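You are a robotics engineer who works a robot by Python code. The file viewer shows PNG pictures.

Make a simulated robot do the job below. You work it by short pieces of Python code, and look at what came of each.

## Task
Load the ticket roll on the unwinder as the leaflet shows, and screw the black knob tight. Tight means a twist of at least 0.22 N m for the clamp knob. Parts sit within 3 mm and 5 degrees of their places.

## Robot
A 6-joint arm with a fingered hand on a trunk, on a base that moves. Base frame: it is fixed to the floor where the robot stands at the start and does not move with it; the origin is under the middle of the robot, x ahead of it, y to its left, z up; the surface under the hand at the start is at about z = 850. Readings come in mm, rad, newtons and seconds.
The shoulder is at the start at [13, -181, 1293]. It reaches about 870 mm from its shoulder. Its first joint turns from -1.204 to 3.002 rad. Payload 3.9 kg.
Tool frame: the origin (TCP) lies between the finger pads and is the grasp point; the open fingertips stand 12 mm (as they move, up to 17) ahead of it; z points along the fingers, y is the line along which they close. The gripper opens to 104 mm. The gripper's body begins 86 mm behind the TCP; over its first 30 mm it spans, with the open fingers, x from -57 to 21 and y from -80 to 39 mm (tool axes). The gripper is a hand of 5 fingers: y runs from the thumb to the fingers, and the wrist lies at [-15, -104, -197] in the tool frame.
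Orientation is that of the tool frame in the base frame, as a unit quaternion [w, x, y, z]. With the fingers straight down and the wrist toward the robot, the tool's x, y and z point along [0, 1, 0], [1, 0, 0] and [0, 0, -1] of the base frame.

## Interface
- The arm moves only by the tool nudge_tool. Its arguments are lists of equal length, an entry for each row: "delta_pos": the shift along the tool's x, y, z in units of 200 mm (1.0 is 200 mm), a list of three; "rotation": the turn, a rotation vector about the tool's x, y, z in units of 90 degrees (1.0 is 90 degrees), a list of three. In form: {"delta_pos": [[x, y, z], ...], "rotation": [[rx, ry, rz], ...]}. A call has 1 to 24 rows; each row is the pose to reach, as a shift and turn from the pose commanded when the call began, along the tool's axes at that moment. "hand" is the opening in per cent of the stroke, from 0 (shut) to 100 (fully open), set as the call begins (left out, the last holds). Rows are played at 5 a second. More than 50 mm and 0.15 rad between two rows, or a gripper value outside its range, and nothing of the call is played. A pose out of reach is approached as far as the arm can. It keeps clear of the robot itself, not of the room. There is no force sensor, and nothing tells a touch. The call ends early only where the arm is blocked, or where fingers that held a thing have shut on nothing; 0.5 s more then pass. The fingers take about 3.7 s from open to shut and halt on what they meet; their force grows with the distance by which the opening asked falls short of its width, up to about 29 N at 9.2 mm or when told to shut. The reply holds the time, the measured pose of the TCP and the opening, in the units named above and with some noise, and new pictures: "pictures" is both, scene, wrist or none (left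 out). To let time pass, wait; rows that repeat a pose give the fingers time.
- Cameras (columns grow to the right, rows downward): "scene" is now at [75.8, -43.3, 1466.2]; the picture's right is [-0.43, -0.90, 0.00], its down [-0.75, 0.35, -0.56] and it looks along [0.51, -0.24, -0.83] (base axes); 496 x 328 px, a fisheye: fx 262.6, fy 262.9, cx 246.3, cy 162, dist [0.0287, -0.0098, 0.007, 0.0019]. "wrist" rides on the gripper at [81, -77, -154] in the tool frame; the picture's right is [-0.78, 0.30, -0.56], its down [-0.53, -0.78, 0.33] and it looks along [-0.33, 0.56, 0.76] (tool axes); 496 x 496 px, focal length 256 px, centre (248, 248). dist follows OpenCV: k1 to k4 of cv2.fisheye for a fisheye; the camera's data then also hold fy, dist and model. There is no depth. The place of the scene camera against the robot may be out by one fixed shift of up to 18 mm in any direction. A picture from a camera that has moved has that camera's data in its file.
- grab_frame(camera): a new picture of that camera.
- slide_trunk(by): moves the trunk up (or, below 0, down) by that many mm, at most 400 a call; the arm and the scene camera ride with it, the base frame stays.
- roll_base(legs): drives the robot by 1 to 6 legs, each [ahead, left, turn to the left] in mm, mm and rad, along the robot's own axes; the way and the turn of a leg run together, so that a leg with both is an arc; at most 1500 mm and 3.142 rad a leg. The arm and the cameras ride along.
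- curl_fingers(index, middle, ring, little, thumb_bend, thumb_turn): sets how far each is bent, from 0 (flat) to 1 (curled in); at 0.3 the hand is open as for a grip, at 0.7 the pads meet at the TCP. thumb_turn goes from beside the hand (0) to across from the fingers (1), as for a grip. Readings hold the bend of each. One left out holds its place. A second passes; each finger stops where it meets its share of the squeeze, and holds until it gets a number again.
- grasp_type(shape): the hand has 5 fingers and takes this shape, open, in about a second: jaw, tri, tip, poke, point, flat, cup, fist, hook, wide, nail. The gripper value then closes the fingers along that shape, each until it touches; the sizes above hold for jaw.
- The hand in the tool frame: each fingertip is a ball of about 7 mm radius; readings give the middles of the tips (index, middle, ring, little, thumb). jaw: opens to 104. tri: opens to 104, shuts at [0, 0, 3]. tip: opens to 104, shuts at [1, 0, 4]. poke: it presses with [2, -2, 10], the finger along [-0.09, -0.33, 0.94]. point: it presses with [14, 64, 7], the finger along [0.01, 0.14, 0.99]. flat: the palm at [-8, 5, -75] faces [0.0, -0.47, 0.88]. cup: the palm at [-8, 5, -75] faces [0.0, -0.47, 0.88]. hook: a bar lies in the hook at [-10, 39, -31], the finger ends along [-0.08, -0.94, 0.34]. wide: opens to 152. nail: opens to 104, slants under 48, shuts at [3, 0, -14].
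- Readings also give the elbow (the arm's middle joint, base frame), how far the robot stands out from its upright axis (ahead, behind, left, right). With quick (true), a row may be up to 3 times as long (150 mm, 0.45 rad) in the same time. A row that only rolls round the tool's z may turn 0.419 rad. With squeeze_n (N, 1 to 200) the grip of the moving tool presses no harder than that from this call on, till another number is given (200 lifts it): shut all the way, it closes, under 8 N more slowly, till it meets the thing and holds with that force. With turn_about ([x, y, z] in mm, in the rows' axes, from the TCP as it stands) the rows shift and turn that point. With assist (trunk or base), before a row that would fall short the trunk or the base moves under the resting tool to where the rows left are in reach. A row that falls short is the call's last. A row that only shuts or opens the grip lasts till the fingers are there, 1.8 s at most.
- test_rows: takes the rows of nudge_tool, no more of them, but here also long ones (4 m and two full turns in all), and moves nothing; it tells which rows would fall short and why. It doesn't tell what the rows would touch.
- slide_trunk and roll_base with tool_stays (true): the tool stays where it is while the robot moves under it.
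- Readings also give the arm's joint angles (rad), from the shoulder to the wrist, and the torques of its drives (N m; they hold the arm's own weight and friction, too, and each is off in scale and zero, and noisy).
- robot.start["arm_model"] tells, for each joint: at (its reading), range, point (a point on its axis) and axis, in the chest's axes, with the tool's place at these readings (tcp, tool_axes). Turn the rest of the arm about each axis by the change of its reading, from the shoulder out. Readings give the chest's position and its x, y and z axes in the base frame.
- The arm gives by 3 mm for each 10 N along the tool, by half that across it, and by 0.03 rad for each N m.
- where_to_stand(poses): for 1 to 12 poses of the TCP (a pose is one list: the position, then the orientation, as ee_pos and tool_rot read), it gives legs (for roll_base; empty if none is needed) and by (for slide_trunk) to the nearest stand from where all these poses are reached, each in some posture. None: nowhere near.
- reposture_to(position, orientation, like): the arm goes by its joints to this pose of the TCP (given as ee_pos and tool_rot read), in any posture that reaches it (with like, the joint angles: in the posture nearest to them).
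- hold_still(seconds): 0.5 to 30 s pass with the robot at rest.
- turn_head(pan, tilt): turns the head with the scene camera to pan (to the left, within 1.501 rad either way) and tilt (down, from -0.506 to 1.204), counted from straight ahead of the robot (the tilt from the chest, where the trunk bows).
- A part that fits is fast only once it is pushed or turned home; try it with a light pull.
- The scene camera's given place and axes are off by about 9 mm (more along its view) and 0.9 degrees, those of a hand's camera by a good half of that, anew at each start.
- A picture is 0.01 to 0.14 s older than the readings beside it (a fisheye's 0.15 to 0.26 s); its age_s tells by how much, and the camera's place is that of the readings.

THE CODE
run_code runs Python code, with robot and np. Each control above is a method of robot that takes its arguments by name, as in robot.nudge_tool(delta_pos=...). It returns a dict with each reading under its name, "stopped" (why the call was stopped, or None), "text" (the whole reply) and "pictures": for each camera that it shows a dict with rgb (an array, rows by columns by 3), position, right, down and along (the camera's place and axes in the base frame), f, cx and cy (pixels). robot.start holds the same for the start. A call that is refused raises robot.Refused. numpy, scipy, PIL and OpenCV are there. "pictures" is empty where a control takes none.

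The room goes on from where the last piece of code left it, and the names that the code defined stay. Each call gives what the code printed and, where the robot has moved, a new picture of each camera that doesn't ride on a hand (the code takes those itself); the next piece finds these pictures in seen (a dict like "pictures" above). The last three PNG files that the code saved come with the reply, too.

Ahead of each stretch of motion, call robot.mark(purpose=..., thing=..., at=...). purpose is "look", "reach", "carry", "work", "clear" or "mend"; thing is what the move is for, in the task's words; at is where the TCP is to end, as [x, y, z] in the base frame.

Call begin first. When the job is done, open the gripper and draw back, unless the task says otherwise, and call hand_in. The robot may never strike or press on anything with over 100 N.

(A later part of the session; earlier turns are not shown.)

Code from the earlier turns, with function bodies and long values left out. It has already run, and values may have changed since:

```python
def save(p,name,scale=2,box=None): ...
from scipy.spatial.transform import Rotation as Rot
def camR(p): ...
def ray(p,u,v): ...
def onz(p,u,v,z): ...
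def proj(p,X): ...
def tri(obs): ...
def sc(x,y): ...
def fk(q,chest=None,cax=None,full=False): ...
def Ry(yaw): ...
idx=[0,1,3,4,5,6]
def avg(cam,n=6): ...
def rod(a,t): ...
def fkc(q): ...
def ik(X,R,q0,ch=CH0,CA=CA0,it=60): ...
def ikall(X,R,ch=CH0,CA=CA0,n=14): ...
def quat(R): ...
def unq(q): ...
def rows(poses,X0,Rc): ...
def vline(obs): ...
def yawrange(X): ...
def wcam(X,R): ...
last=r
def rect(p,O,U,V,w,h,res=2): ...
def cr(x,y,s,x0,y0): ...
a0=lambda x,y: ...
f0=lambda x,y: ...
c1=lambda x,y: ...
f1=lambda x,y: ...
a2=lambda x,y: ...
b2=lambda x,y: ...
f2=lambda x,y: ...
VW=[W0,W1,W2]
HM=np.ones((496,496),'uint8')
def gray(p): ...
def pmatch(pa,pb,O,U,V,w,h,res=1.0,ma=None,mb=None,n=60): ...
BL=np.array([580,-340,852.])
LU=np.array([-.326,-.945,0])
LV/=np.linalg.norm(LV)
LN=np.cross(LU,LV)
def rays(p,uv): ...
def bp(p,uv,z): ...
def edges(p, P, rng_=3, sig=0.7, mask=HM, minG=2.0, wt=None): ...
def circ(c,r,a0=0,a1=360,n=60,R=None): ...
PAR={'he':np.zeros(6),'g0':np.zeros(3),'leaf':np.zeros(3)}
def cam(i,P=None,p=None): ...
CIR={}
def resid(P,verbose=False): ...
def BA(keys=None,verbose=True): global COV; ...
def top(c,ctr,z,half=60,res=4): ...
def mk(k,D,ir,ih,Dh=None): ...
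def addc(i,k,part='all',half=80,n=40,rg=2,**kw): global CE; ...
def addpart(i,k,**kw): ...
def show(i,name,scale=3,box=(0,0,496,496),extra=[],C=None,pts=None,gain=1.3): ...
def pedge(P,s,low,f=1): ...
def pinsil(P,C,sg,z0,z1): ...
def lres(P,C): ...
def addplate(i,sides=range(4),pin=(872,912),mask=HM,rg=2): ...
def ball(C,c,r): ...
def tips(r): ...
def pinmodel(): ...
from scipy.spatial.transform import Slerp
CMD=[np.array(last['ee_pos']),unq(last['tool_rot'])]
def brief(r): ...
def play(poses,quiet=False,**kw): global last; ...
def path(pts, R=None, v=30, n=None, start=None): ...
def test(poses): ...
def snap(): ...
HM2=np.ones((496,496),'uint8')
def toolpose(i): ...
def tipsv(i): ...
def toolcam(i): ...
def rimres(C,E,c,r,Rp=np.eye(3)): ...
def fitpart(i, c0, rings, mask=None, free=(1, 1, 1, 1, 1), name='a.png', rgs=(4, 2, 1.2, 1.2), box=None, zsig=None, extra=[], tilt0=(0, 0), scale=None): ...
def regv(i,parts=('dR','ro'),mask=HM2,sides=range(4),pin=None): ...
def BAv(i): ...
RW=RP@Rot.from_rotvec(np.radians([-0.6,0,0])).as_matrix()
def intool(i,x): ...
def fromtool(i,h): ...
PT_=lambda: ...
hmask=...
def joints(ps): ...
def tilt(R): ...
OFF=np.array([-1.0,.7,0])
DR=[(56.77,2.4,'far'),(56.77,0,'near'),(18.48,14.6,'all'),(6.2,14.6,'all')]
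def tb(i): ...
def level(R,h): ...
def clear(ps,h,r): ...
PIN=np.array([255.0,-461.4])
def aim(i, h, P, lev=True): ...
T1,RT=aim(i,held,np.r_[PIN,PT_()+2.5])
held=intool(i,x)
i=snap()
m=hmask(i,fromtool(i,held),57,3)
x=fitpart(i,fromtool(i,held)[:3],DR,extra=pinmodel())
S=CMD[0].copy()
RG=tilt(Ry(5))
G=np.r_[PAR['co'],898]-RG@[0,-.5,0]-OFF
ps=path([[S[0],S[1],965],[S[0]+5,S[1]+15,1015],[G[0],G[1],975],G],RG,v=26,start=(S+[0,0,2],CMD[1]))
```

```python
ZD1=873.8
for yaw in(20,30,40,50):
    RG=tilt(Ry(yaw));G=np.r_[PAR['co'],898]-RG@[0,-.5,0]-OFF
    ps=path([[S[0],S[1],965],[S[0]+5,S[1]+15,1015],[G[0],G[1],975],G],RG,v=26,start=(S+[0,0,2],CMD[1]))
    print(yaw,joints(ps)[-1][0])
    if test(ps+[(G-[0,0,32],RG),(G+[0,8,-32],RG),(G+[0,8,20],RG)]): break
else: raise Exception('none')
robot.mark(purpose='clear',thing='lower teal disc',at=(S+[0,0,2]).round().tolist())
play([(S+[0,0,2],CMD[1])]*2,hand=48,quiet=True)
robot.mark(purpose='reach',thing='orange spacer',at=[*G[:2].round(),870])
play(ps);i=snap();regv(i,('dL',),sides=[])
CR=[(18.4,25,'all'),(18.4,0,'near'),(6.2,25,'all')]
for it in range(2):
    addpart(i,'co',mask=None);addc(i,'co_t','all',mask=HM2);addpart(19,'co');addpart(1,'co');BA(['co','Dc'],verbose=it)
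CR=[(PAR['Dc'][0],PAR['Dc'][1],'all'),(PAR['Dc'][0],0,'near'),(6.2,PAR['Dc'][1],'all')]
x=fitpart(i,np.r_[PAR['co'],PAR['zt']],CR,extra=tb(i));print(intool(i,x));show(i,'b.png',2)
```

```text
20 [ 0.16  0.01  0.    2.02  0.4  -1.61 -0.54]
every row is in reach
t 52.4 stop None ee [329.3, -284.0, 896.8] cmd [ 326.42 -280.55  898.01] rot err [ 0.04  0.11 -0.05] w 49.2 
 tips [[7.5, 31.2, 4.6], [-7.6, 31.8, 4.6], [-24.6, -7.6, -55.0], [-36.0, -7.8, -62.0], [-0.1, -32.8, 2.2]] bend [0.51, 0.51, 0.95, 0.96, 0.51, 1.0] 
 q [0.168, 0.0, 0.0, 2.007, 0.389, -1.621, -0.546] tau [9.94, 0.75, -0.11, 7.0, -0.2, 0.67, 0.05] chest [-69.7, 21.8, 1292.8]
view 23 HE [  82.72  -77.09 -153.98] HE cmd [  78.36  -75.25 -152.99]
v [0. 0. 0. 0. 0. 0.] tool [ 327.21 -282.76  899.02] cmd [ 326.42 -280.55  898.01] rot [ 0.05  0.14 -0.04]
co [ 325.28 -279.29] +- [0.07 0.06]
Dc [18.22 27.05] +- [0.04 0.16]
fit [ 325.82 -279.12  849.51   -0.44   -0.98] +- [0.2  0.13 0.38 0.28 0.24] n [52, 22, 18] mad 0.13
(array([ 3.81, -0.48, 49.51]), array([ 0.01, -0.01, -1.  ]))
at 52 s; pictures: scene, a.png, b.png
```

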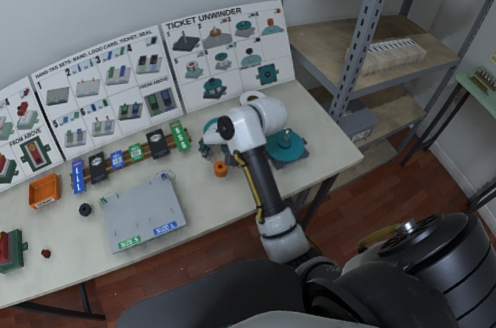

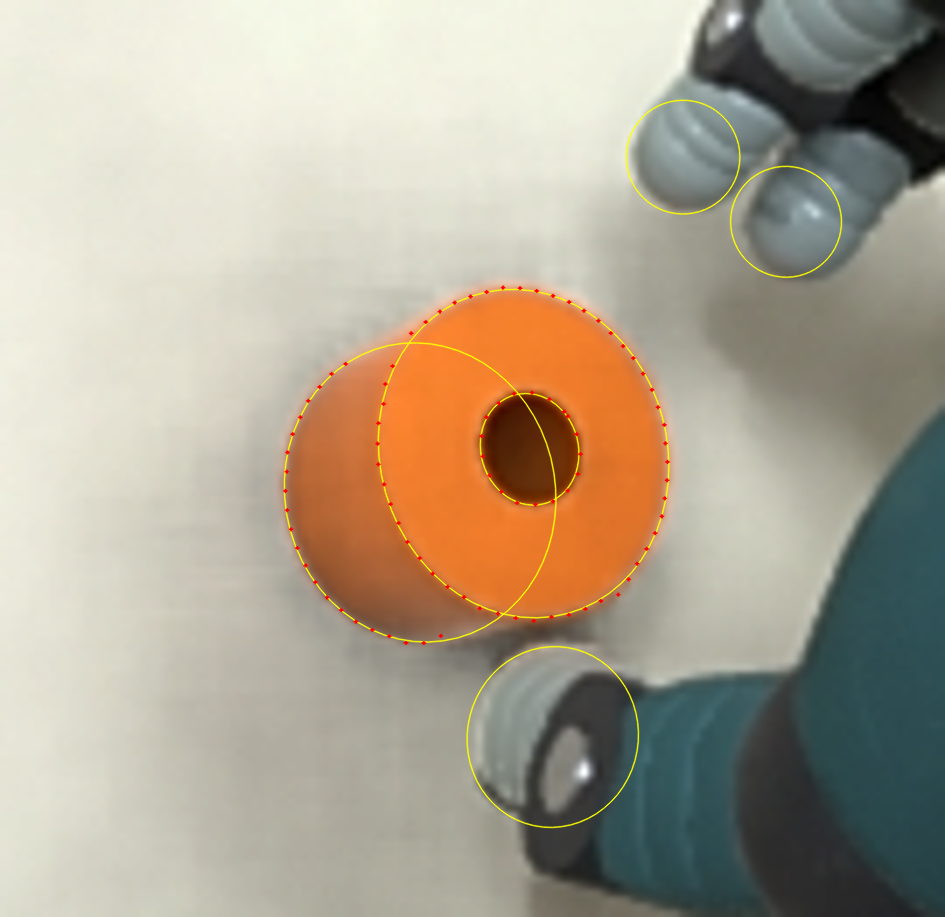

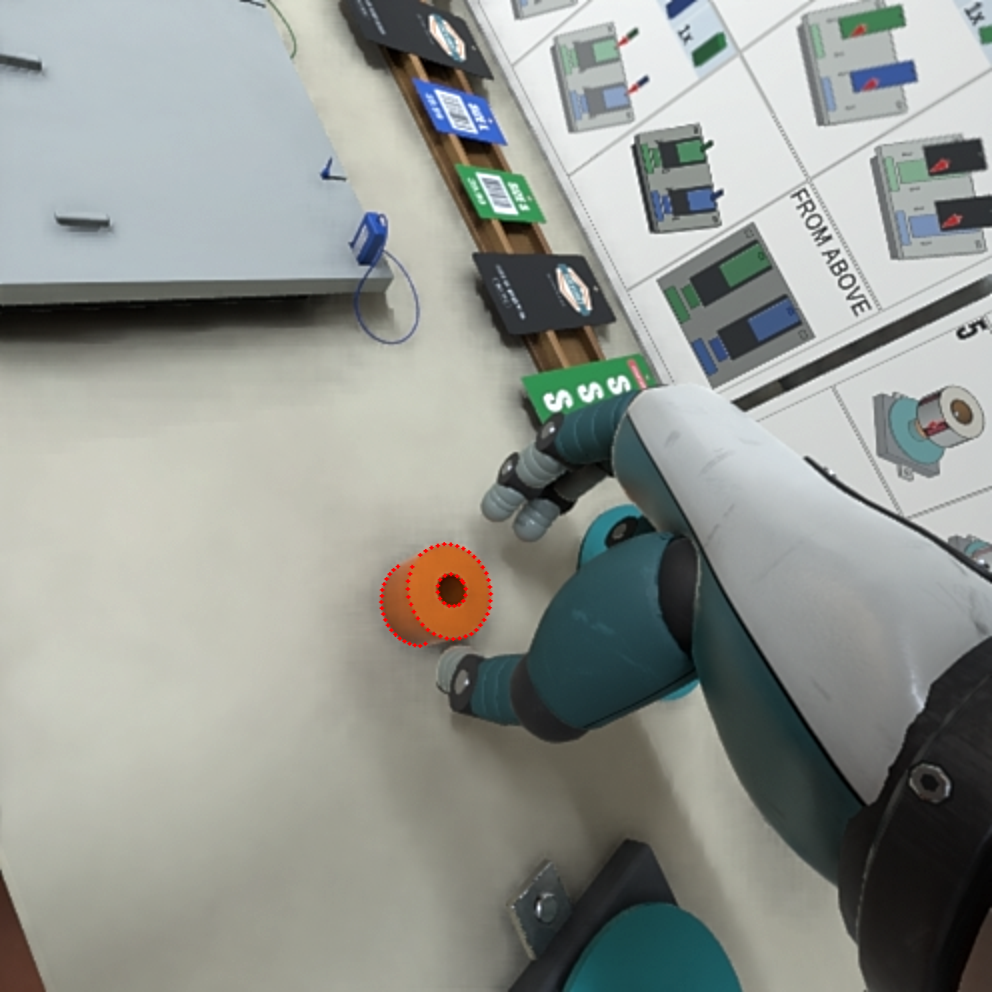

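```python
X,R=toolpose(i);G=CMD[0]+(np.r_[PAR['co'],868]-RG@[0.5,-.8,0]-X)
play(path([G+[0,0,14],G],v=10),quiet=True)
play([(G,RG)],hand=0,squeeze_n=6);i=snap()
x=fitpart(i,np.r_[PAR['co'],PAR['zt']],CR,extra=tb(i));held=intool(i,x);print(held);print(tipsv(i)[[0,1,4]]-x[:3])
if 25<last['gripper_width']<38 and abs(held[0][0])<3:
    robot.mark(purpose='carry',thing='orange spacer',at=[*PIN.round(),907])
    RT=level(RW,held);T=np.r_[PIN,PT_()+8]-RT@held[0]-[-.6,.9,.5];S=CMD[0].copy()
    ps=path([[S[0],S[1],960],[T[0]+25,T[1]+65,1005],[T[0]+3,T[1]+8,985],T],RT,v=26)
    # the hand turns late, so that the elbow stays off the body
    sl=Slerp([0,1],Rot.from_matrix([CMD[1],RT]));ps=[(X,sl(np.clip(.25*(k+1)/len(ps)+.75*(X[1]-S[1])/(T[1]-S[1]),0,1)).as_matrix()) for k,(X,R) in enumerate(ps)]
    c=clear(ps,held,19);print(len(ps),c)
    if c>6 and test(ps):
        play(ps);i=snap()
        PAR['d1']=PIN.copy()
        m=hmask(i,fromtool(i,held),19,27);m=hmask(i,np.r_[PIN,ZD1],57,3,m);regv(i,('dL','ro'),m,sides=[])
        x=fitpart(i,fromtool(i,held)[:3],CR,extra=pinmodel());print(intool(i,x),PIN-x[:2],fromtool(i,held))
        xd=fitpart(i,np.r_[PIN,ZD1],DR[:2],mask=hmask(i,x,19,27),name='b.png')
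```

```text
t 55.5 stop None ee [328.0, -278.1, 865.4] cmd [ 325.42 -277.28  866.99] rot err [-0.12  0.09 -0.05] w 30.9 
 tips [[7.9, 23.0, 3.5], [-8.9, 20.7, 3.9], [-25.3, -7.3, -60.6], [-36.2, -7.0, -67.5], [-0.3, -24.3, 3.2]] bend [0.58, 0.59, 0.98, 1.0, 0.58, 1.0] 
 q [0.127, -0.017, 0.0, 1.95, 0.374, -1.531, -0.59] tau [9.89, 0.1, -0.44, 6.68, -0.32, 0.55, 0.02] chest [-69.8, 22.1, 1292.9]
view 24 HE [  80.98  -77.65 -153.47] HE cmd [  79.62  -75.13 -151.9 ]
fit [ 328.01 -278.29  849.48   -0.36   -0.95] +- [0.24 0.15 0.35 0.29 0.26] n [52, 18, 18] mad 0.18
(array([-0.67,  1.71, 17.56]), array([ 0.01, -0.  , -1.  ]))
[[ 16.98  15.23  14.28]
 [ 20.53  -1.34  13.83]
 [-24.71  -8.57  14.1 ]]
12 7.5
every row is in reach
t 58.4 stop None ee [254.5, -462.5, 966.6] cmd [ 254.19 -461.35  966.83] rot err [-0.28  0.12 -0.21] w 31.3 
 tips [[7.5, 22.1, 3.6], [-8.9, 20.7, 3.9], [-24.6, -4.4, -65.6], [-37.6, -6.1, -70.7], [-0.3, -24.3, 3.2]] bend [0.58, 0.59, 1.0, 1.0, 0.57, 1.0] 
 q [0.012, 0.749, 0.0, 2.145, 0.588, -1.386, 0.396] tau [8.14, 9.24, -0.16, 4.86, -1.15, 0.73, -0.08] chest [-71.2, 18.3, 1291.0]
view 25 HE [  81.09  -77.73 -152.54] HE cmd [  81.18  -76.69 -151.93]
v [ 0.24 -0.4   0.27 -0.66 -0.19 -1.09] tool [ 253.01 -461.88  967.69] cmd [ 254.19 -461.35  966.83] rot [-0.21  0.01 -0.26]
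fit [ 253.88 -462.29  950.2     0.73    1.12] +- [0.17 0.21 0.3  0.23 0.3 ] n [52, 19, 18] mad 0.12
(array([-0.26,  1.01, 17.48]), array([ 0.  ,  0.02, -1.  ])) [1.12 0.89] [ 254.41 -462.91  950.12   -0.21    0.01]
fit [ 255.25 -460.74  874.25   -0.47    0.86] +- [0.08 0.09 0.3  0.43 0.39] n [50, 47] mad 0.11
at 58 s; pictures: scene, a.png, b.png
```

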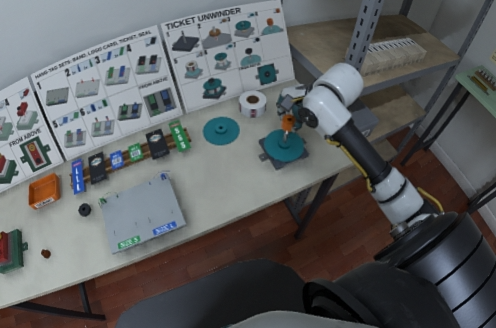

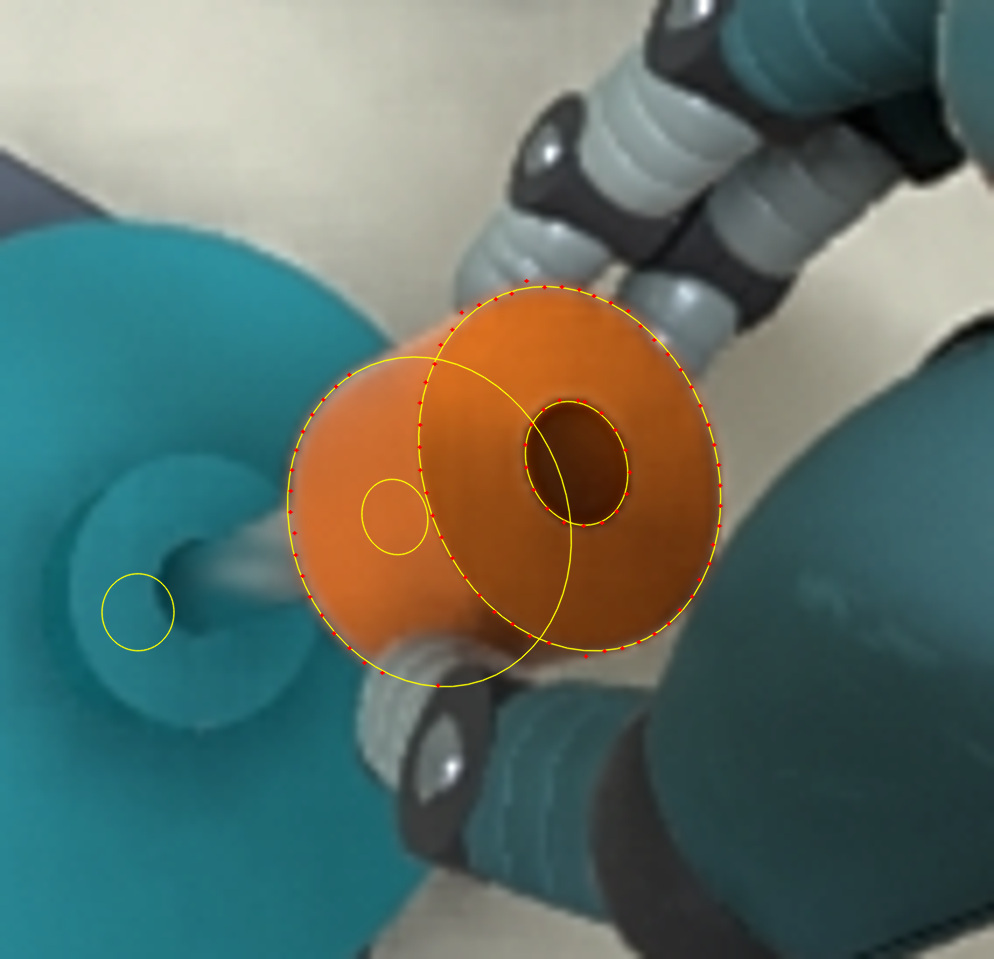

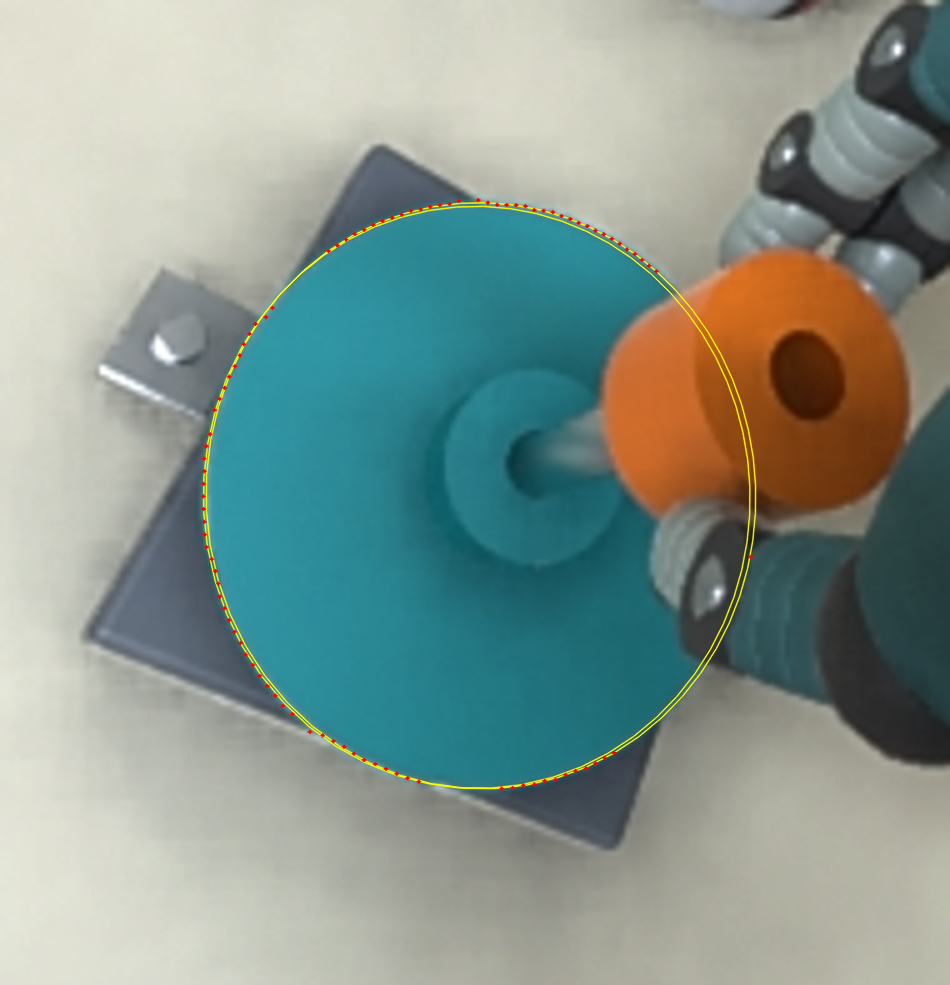

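```python
PIN=np.array([255.1,-461.2])
x[3:]=[1.3,1.4];held=intool(i,x);T1,RT=aim(i,held,np.r_[PIN,PT_()+2.5])
ps=path([T1],RT,n=2)+[(T1-[0,0,d],RT) for d in(2.5,5,8,12,16)]
play(ps);i=snap();m=hmask(i,fromtool(i,held),19,27);m=hmask(i,np.r_[PIN,ZD1],57,3,m);regv(i,('dL','ro'),m,sides=[])
x=fitpart(i,fromtool(i,held)[:3],CR,extra=pinmodel());print(intool(i,x),PIN-x[:2])
if x[2]<932 and np.linalg.norm(PIN-x[:2])<1.6:
    held=intool(i,x)
    play(path([CMD[0]+[0,0,ZD1+14.6-1.5-x[2]]],v=10));i=snap();m=hmask(i,fromtool(i,held),19,27);m=hmask(i,np.r_[PIN,ZD1],57,3,m);regv(i,('dL','ro'),m,sides=[])
    x=fitpart(i,fromtool(i,held)[:3],CR,extra=pinmodel());print(intool(i,x),PIN-x[:2],ZD1+14.6)
save(dict(rgb=np.clip(VW[23]['rgb']*1.3,0,255)),'b.png',12,(425,175,496,250))
save(dict(rgb=np.clip(VW[3]['rgb']*1.3,0,255)),'c.png',7,(95,35,230,170))
```

```text
t 60.3 stop None ee [255.6, -460.3, 945.4] cmd [ 254.98 -459.86  944.84] rot err [-0.04  0.06 -0.22] w 31.3 
 tips [[7.5, 22.1, 3.6], [-8.9, 20.7, 3.9], [-24.6, -4.4, -65.6], [-37.6, -6.1, -70.7], [-0.3, -24.3, 3.2]] bend [0.58, 0.59, 1.0, 1.0, 0.57, 1.0] 
 q [-0.026, 0.684, 0.0, 2.126, 0.508, -1.326, 0.356] tau [7.9, 9.23, -0.02, 5.56, -1.07, 0.74, 0.06] chest [-71.3, 18.3, 1291.0]
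view 26 HE [  81.93  -76.98 -153.47] HE cmd [  82.18  -75.81 -153.97]
v [-0.25 -0.03 -0.94  0.26  0.95 -0.78] tool [ 254.25 -458.97  946.22] cmd [ 254.98 -459.86  944.84] rot [-0.06  0.06 -0.27]
fit [ 255.62 -459.75  928.79   -0.47   -0.32] +- [0.21 0.22 0.31 0.26 0.35] n [50, 20, 18] mad 0.11
(array([-0.26,  1.09, 17.47]), array([ 0.  ,  0.02, -1.  ])) [-0.52 -1.45]
t 61.9 stop None ee [255.8, -460.6, 904.4] cmd [ 254.98 -459.86  902.95] rot err [-0.07 -0.1  -0.06] w 31.8 
 tips [[7.5, 22.1, 3.6], [-8.9, 20.7, 3.9], [-24.6, -4.4, -65.6], [-37.6, -6.1, -70.7], [-0.1, -24.0, 2.5]] bend [0.58, 0.59, 1.0, 1.0, 0.57, 1.0] 
 q [-0.056, 0.597, 0.0, 2.037, 0.447, -1.237, 0.276] tau [5.28, 8.46, -0.04, 4.69, -0.8, 0.24, -0.01] chest [-71.4, 18.9, 1292.3]
view 27 HE [  80.31  -77.6  -152.37] HE cmd [  80.05  -76.78 -153.59]
v [ 0.66  0.87 -0.5  -0.6   0.83  0.26] tool [ 254.35 -459.89  904.7 ] cmd [ 254.98 -459.86  902.95] rot [-0.14 -0.17 -0.17]
fit [ 255.78 -460.6   887.95   -0.13   -0.71] +- [0.19 0.22 0.39 0.22 0.3 ] n [46, 18, 14] mad 0.16
(array([-0.17,  1.07, 16.78]), array([-0.  ,  0.02, -1.  ])) [-0.68 -0.6 ] 888.4
at 62 s; pictures: scene, a.png, b.png, c.png
```

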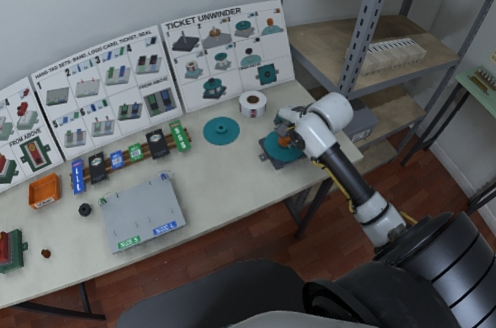

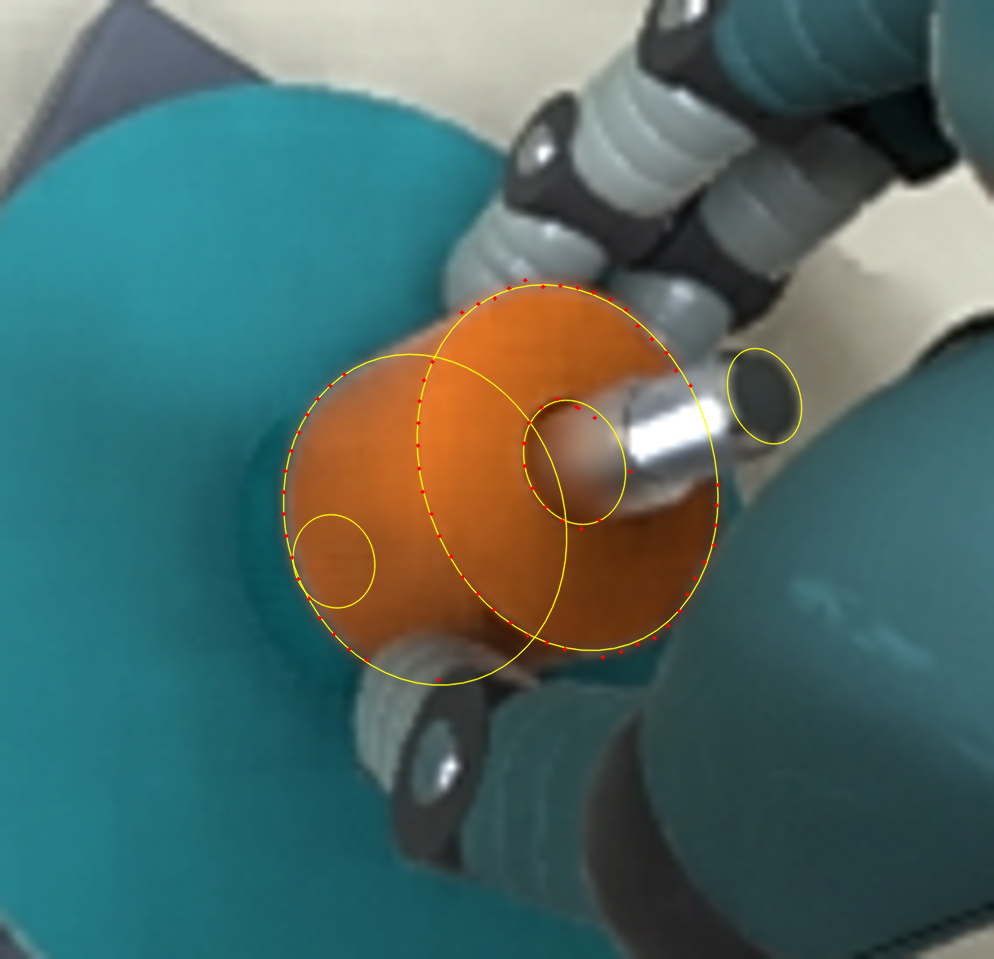

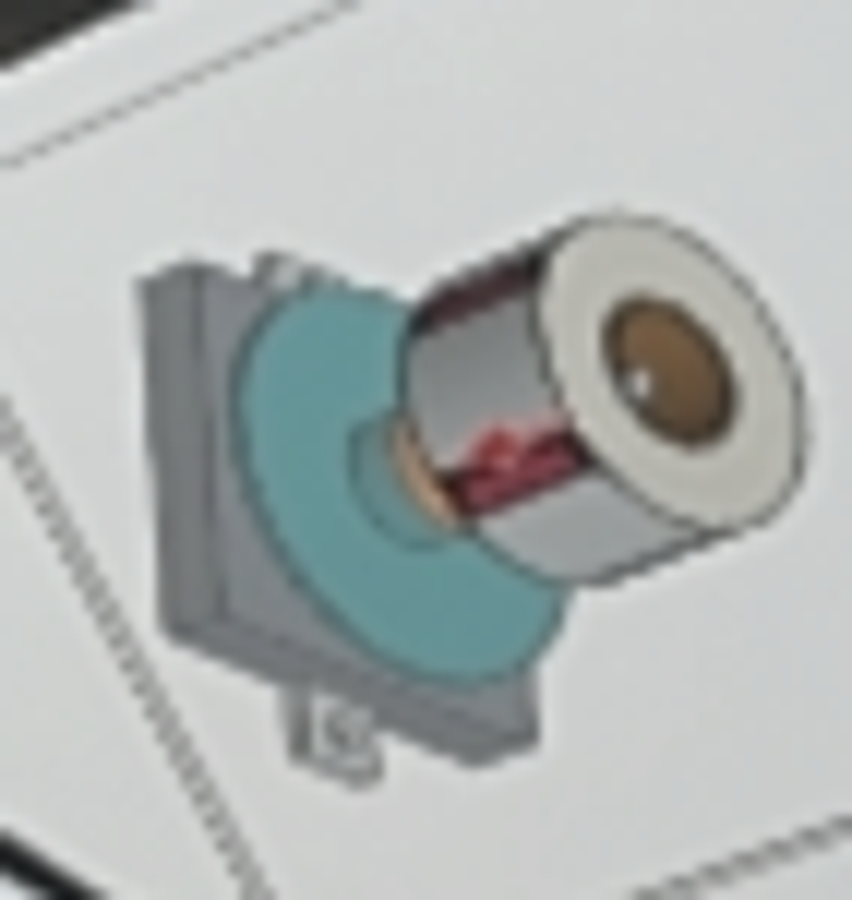

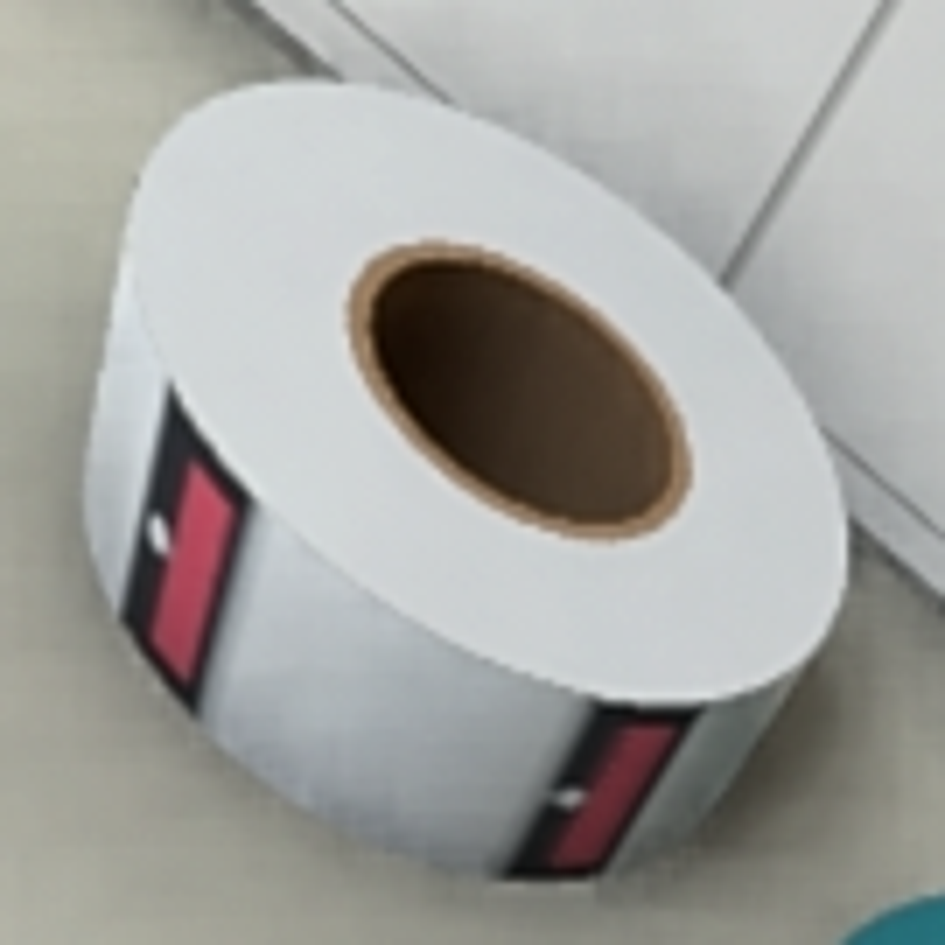

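```python
ZS=888.2+27.0
for u,v in((158,533),(570,797)):
    P=bp(cam(3),[cr(u,v,7,95,35)],PAR['zt'][0]+18.7)[0]-np.r_[PAR['ro'],0];print(np.hypot(*P[:2]),np.degrees(np.arctan2(P[1],P[0]))%360)
for j in(2,3,4,16):
    c=CIR['ro_h'](PAR)[0];E=edges(cam(j),circ(c,18.8),1.0,mask=None,wt=[1,0,-1])
    if len(E)>5:
        d=np.linalg.norm(bp(cam(j),E,c[2])-c,axis=1);print(j,len(E),np.median(d),d.std())
ln=LN+PAR['leaf'][1]*LU+PAR['leaf'][2]*LV;lo_=BL+LN*PAR['leaf'][0]
for yaw in(-55,-35,-19,0,17):
    R=tilt(Ry(yaw));P=np.r_[PAR['ro'],879]+np.array([[6,58,3],[-11,58,4.5],[-11,65,-30]])@R.T
    print(yaw,(P-lo_)@ln,joints([(np.r_[PAR['ro'],879],R)])[0][:2])
```

```text
44.10208529647979 131.85737282980168
44.095933752847934 204.0087029661331
3 30 18.35355076402584 0.23491514313071718
4 36 18.421643372973463 0.27526528584025467
16 60 18.800000000000022 0.11578833098643
-55 [-27.32 -35.38 -48.18] (array([ 0.67,  0.12,  0.  ,  1.02, -0.28, -1.13,  0.64]), np.float64(0.0005477145387956136))
-35 [-21.05 -24.55 -36.45] (array([ 0.64,  0.19,  0.  ,  1.1 ,  0.02, -1.09,  0.22]), np.float64(0.036298632333762126))
-19 [-20.31 -19.78 -31.43] (array([ 0.65,  0.25,  0.  ,  1.1 ,  0.28, -1.1 , -0.12]), np.float64(0.028416656066221856))
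0 [-24.48 -19.15 -31.08] (array([ 0.72,  0.31,  0.  ,  1.  ,  0.56, -1.16, -0.54]), np.float64(0.0008945060363061075))
17 [-32.49 -23.27 -35.97] (array([ 0.87,  0.34,  0.  ,  0.76,  0.74, -1.23, -0.94]), np.float64(0.0027039870206351266))
at 62 s; pictures: none, as the robot has not moved
```

```python
S=CMD[0].copy();RG=RW.copy();G=np.r_[PAR['ro'],908]-RG@[0,0,0]-OFF
ps=path([[S[0],S[1],975],[S[0]+15,S[1]-5,1010],[G[0]-5,G[1],970],G],RG,v=22,start=(S+[0,0,2],CMD[1]))
for (X,R) in ps[:7]: print(X,'pin top in tool',R.T@(np.r_[PIN,942]-X))
if test(ps):
    robot.mark(purpose='clear',thing='orange spacer',at=(S+[0,0,2]).round().tolist())
    play([(S+[0,0,1],CMD[1]),(S+[0,0,2],CMD[1])],hand=48,quiet=True)
    robot.mark(purpose='reach',thing='ticket roll',at=[*G[:2].round(),879])
    play(ps,hand=100);i=snap();regv(i,('dL','ro'),HM,sides=[])
    RR_=[(44.0,37.46,'all'),(44.0,0,'near'),(21.16,37.46,'all')]
    x=fitpart(i,np.r_[PAR['ro'],PAR['zt']],RR_,mask=HM,extra=tb(i),rgs=(2,1.2,1.2));print(intool(i,x))
    save(avg('scene'),'b.png',8,(200,40,340,180))
```

```text
[ 255.11 -459.9   914.32] pin top in tool [ -1.24   1.14 -27.66]
[ 256.07 -460.22  928.28] pin top in tool [ -1.25  -0.25 -13.73]
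[ 259.83 -461.46  945.67] pin top in tool [-1.29 -4.65  3.56]
[ 270.41 -464.96  963.2 ] pin top in tool [ -1.43 -16.18  20.84]
[ 289.47 -471.23  974.58] pin top in tool [ -1.7  -36.46  31.8 ]
[ 312.72 -478.85  978.28] pin top in tool [ -2.06 -60.95  35.06]
[ 336.97 -486.77  976.64] pin top in tool [ -2.46 -86.37  33.04]
every row is in reach
t 66.7 stop None ee [441.8, -521.2, 908.8] cmd [ 440.59 -519.49  908.  ] rot err [-0.16 -0.11  0.03] w 99.3 
 tips [[8.1, 59.1, 2.7], [-8.4, 58.7, 4.0], [-25.6, -6.6, -56.5], [-36.1, -7.5, -61.3], [-0.3, -59.7, 1.9]] bend [0.3, 0.3, 0.95, 0.96, 0.33, 0.97] 
 q [0.668, 0.255, 0.0, 1.18, 0.269, -1.189, -0.099] tau [18.22, 5.12, -0.5, 7.29, -0.79, 0.67, -0.01] chest [-67.6, 19.8, 1292.5]
view 28 HE [  81.6   -75.3  -152.98] HE cmd [  80.65  -74.07 -153.38]
v [-1.08 -0.04  0.61  2.32  1.26  1.74] tool [ 441.04 -520.33  910.41] cmd [ 440.59 -519.49  908.  ] rot [-0.02 -0.07 -0.01]
fit [ 439.5  -518.57  849.91   -0.1    -0.  ] +- [0.08 0.08 0.12 0.11 0.13] n [84, 43, 62] mad 0.1
(array([ 1.16, -2.75, 60.47]), array([ 0.  ,  0.01, -1.  ]))
at 67 s; pictures: scene, a.png, b.png
```

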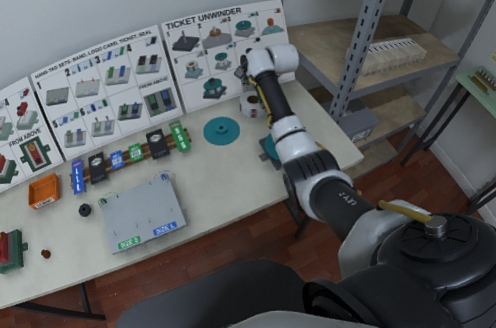

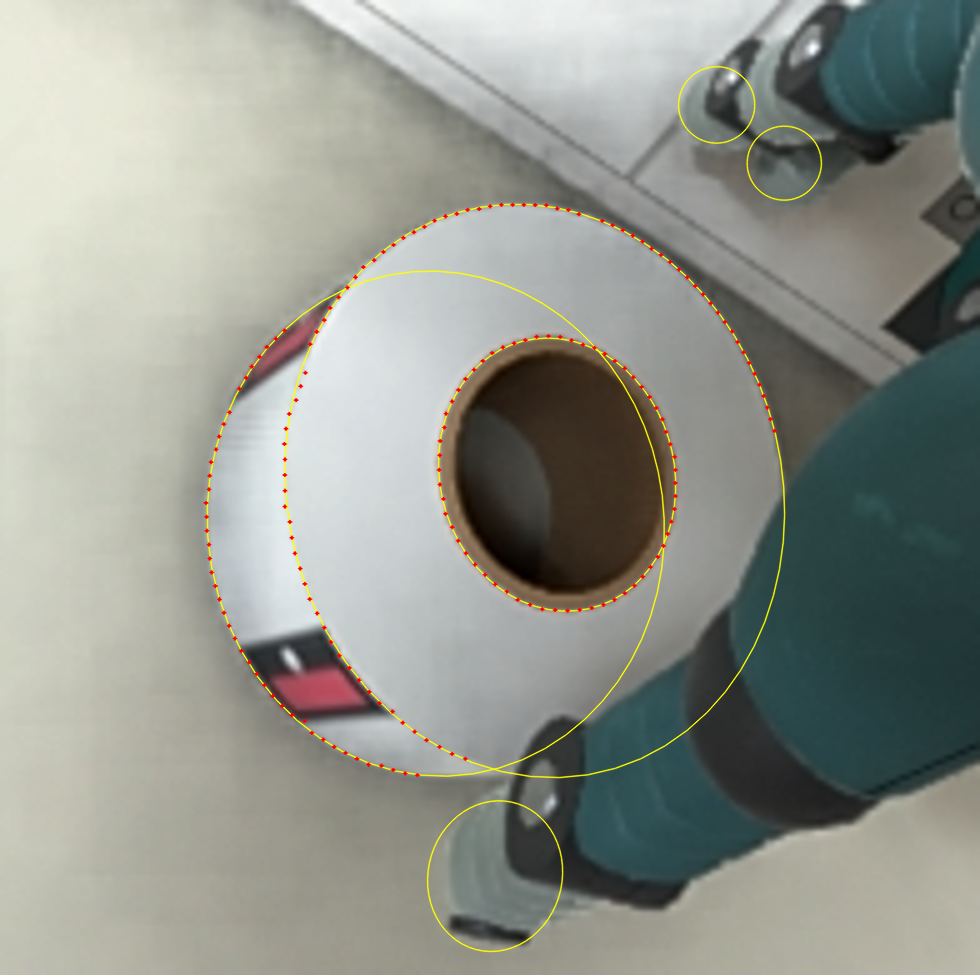

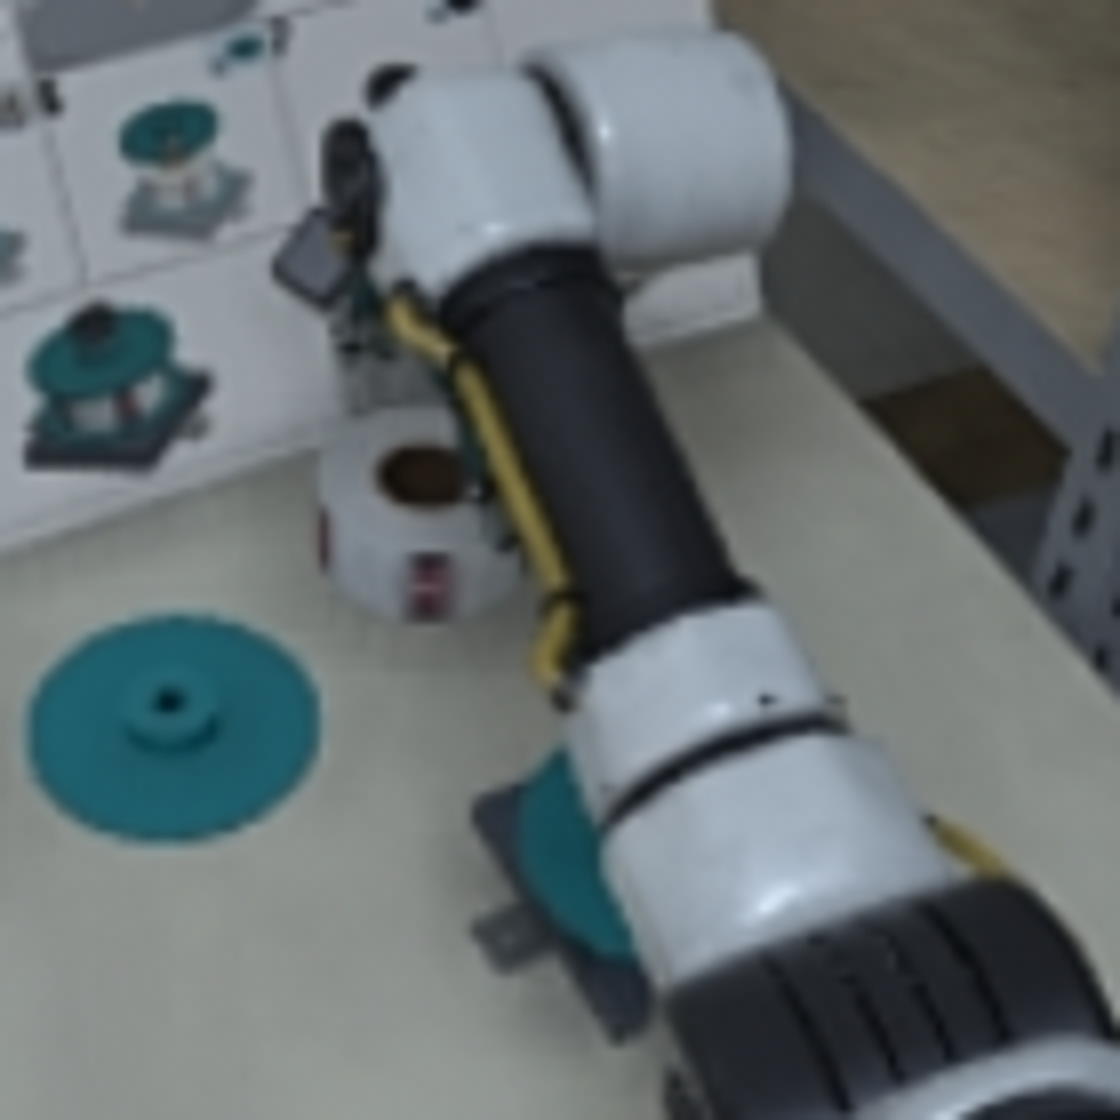

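```python
c=x[:3]+[0,0,37.46];E=edges(cam(i),circ(c,18.8),1.5,mask=None);d=np.linalg.norm(bp(cam(i),E,c[2])-c,axis=1);print('bore',len(E),np.median(d),d.std())
X,R=toolpose(i);G=CMD[0]+(np.r_[PAR['ro'],878]-RG@[0,0.3,0]-X)
play(path([G+[0,0,16],G],v=11),quiet=True)
play([(G,RG)],hand=0,squeeze_n=12);i=snap();regv(i,('dL',),HM,sides=[])
x=fitpart(i,np.r_[PAR['ro'],PAR['zt']],RR_,mask=HM,extra=tb(i),rgs=(3,2,1.2,1.2));held=intool(i,x);print(held);print(tipsv(i)[[0,1,4]]-x[:3])
if 72<last['gripper_width']<90 and abs(held[0][0])<4:
    robot.mark(purpose='carry',thing='ticket roll',at=[*PIN.round(),906])
    r=play(path([CMD[0]+[0,0,14]],n=3));i=snap();regv(i,('dL',),HM,sides=[])
    x=fitpart(i,fromtool(i,held)[:3],RR_,mask=HM,extra=tb(i),rgs=(3,2,1.2,1.2),name='b.png');h2=intool(i,x);print(h2)
```

```text
bore 57 18.799999999999947 0.13585685540679837
t 69.7 stop None ee [438.5, -519.5, 876.7] cmd [ 438.86 -517.85  875.59] rot err [-0.07 -0.05 -0.12] w 82.0 
 tips [[8.1, 49.0, 4.5], [-9.2, 47.3, 4.6], [-25.1, -7.1, -60.3], [-36.4, -8.1, -66.6], [-0.2, -47.7, 3.2]] bend [0.37, 0.39, 0.98, 0.99, 0.4, 0.99] 
 q [0.641, 0.246, 0.0, 1.121, 0.269, -1.105, -0.113] tau [18.62, 3.43, -0.1, 6.89, -0.81, 0.8, -0.04] chest [-67.6, 19.8, 1292.5]
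view 29 HE [  81.95  -77.72 -152.29] HE cmd [  80.59  -77.51 -153.23]
v [ 0.03 -0.53  0.03 -0.5   0.45 -0.11] tool [ 436.93 -518.41  877.35] cmd [ 438.86 -517.85  875.59] rot [-0.09 -0.09 -0.15]
fit [ 439.59 -518.74  849.98   -0.2    -0.15] +- [0.11 0.09 0.17 0.11 0.17] n [52, 39, 46] mad 0.11
(array([ 0.59,  2.29, 27.4 ]), array([ 0.  ,  0.01, -1.  ]))
[[ 46.33  -8.11  23.47]
 [ 39.04 -23.9   23.37]
 [-47.75  15.78  23.58]]
t 70.7 stop None ee [438.5, -519.1, 889.4] cmd [ 438.86 -517.85  889.59] rot err [-0.14  0.05 -0.13] w 80.0 
 tips [[8.1, 49.4, 3.6], [-9.2, 47.3, 4.6], [-24.9, -6.0, -64.5], [-36.6, -6.5, -70.2], [-0.2, -47.7, 3.2]] bend [0.37, 0.39, 1.0, 1.0, 0.41, 0.99] 
 q [0.642, 0.25, 0.0, 1.157, 0.269, -1.145, -0.105] tau [19.19, 4.59, -0.3, 7.31, -0.77, 0.96, 0.02] chest [-67.5, 19.6, 1292.5]
view 30 HE [  81.14  -77.38 -152.62] HE cmd [  80.4   -77.14 -152.23]
v [-0.04  0.17 -0.05  0.01  0.5   0.04] tool [ 437.15 -517.8   890.14] cmd [ 438.86 -517.85  889.59] rot [-0.03 -0.03 -0.08]
fit [ 440.03 -517.62  862.82    0.56   -0.36] +- [0.11 0.08 0.17 0.1  0.16] n [51, 40, 46] mad 0.11
(array([ 1.13,  2.36, 27.34]), array([-0.01,  0.01, -1.  ]))
at 71 s; pictures: scene, a.png, b.png
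```

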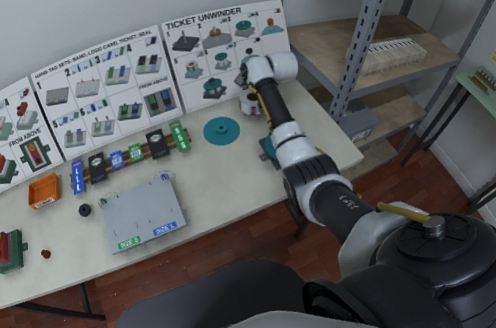

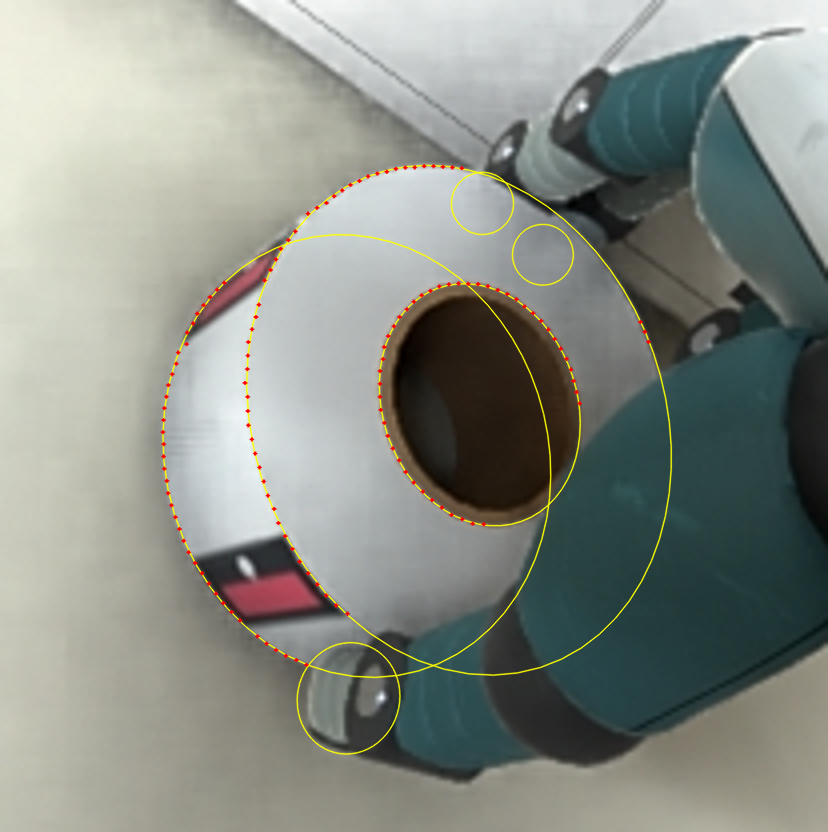

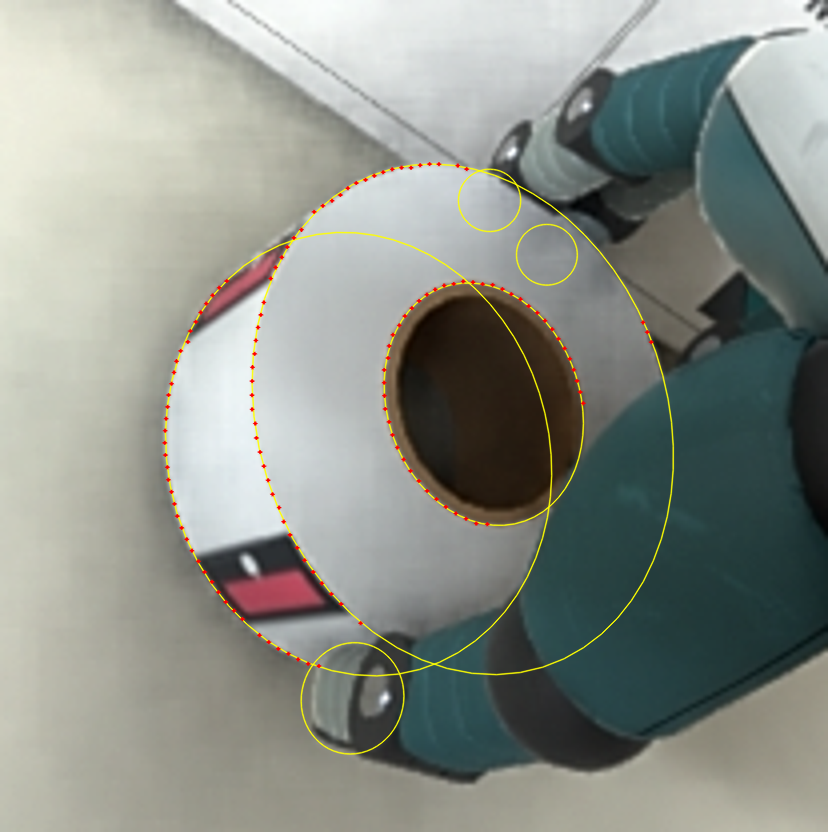

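```python
held=h2;RT=level(RW,held);T=np.r_[PIN,PT_()+7]-RT@held[0]-[-.7,.3,.8];S=CMD[0].copy()
ps=path([[S[0]-5,S[1]+2,985],[T[0]+75,T[1]-24,1005],[T[0]+4,T[1]-1,1000],T],RT,v=24);c=clear(ps,held,45);print(len(ps),c,[round(np.linalg.norm(p[0][:2]-PIN)) for p in ps])
k=max(n for n,p in enumerate(ps) if np.linalg.norm(p[0][:2]-PIN)>62)
if c>5 and test(ps):
    play(ps[:k+1]);i=snap();m=hmask(i,fromtool(i,held),44,38,HM);regv(i,('dL',),m,sides=[]);rest=ps[k+1:]
    show(i,'b.png',2,extra=pinmodel()+[circ(np.r_[PIN,ZS],18.2)])
```

```text
12 6.2000000000000455 [191, 187, 178, 163, 142, 117, 90, 64, 39, 19, 4, 2]
every row is in reach
t 72.9 stop None ee [315.4, -481.7, 992.5] cmd [ 315.72 -480.73  993.18] rot err [-0.17  0.06 -0.13] w 80.2 
 tips [[8.1, 49.4, 3.6], [-9.2, 47.3, 4.6], [-25.7, -5.0, -65.1], [-36.6, -6.5, -70.2], [-0.2, -47.7, 3.2]] bend [0.37, 0.39, 1.0, 1.0, 0.41, 0.99] 
 q [0.309, 0.513, 0.0, 1.953, 0.463, -1.552, 0.182] tau [13.22, 7.97, -0.23, 5.99, -0.85, 0.82, 0.04] chest [-71.1, 20.2, 1292.5]
view 31 HE [  82.61  -78.36 -152.07] HE cmd [  82.24  -78.17 -151.12]
v [ 0.46 -0.27 -0.7  -0.56 -0.   -0.2 ] tool [ 313.95 -479.69  992.33] cmd [ 315.72 -480.73  993.18] rot [-0.23 -0.07 -0.24]
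at 73 s; pictures: scene, b.png
```

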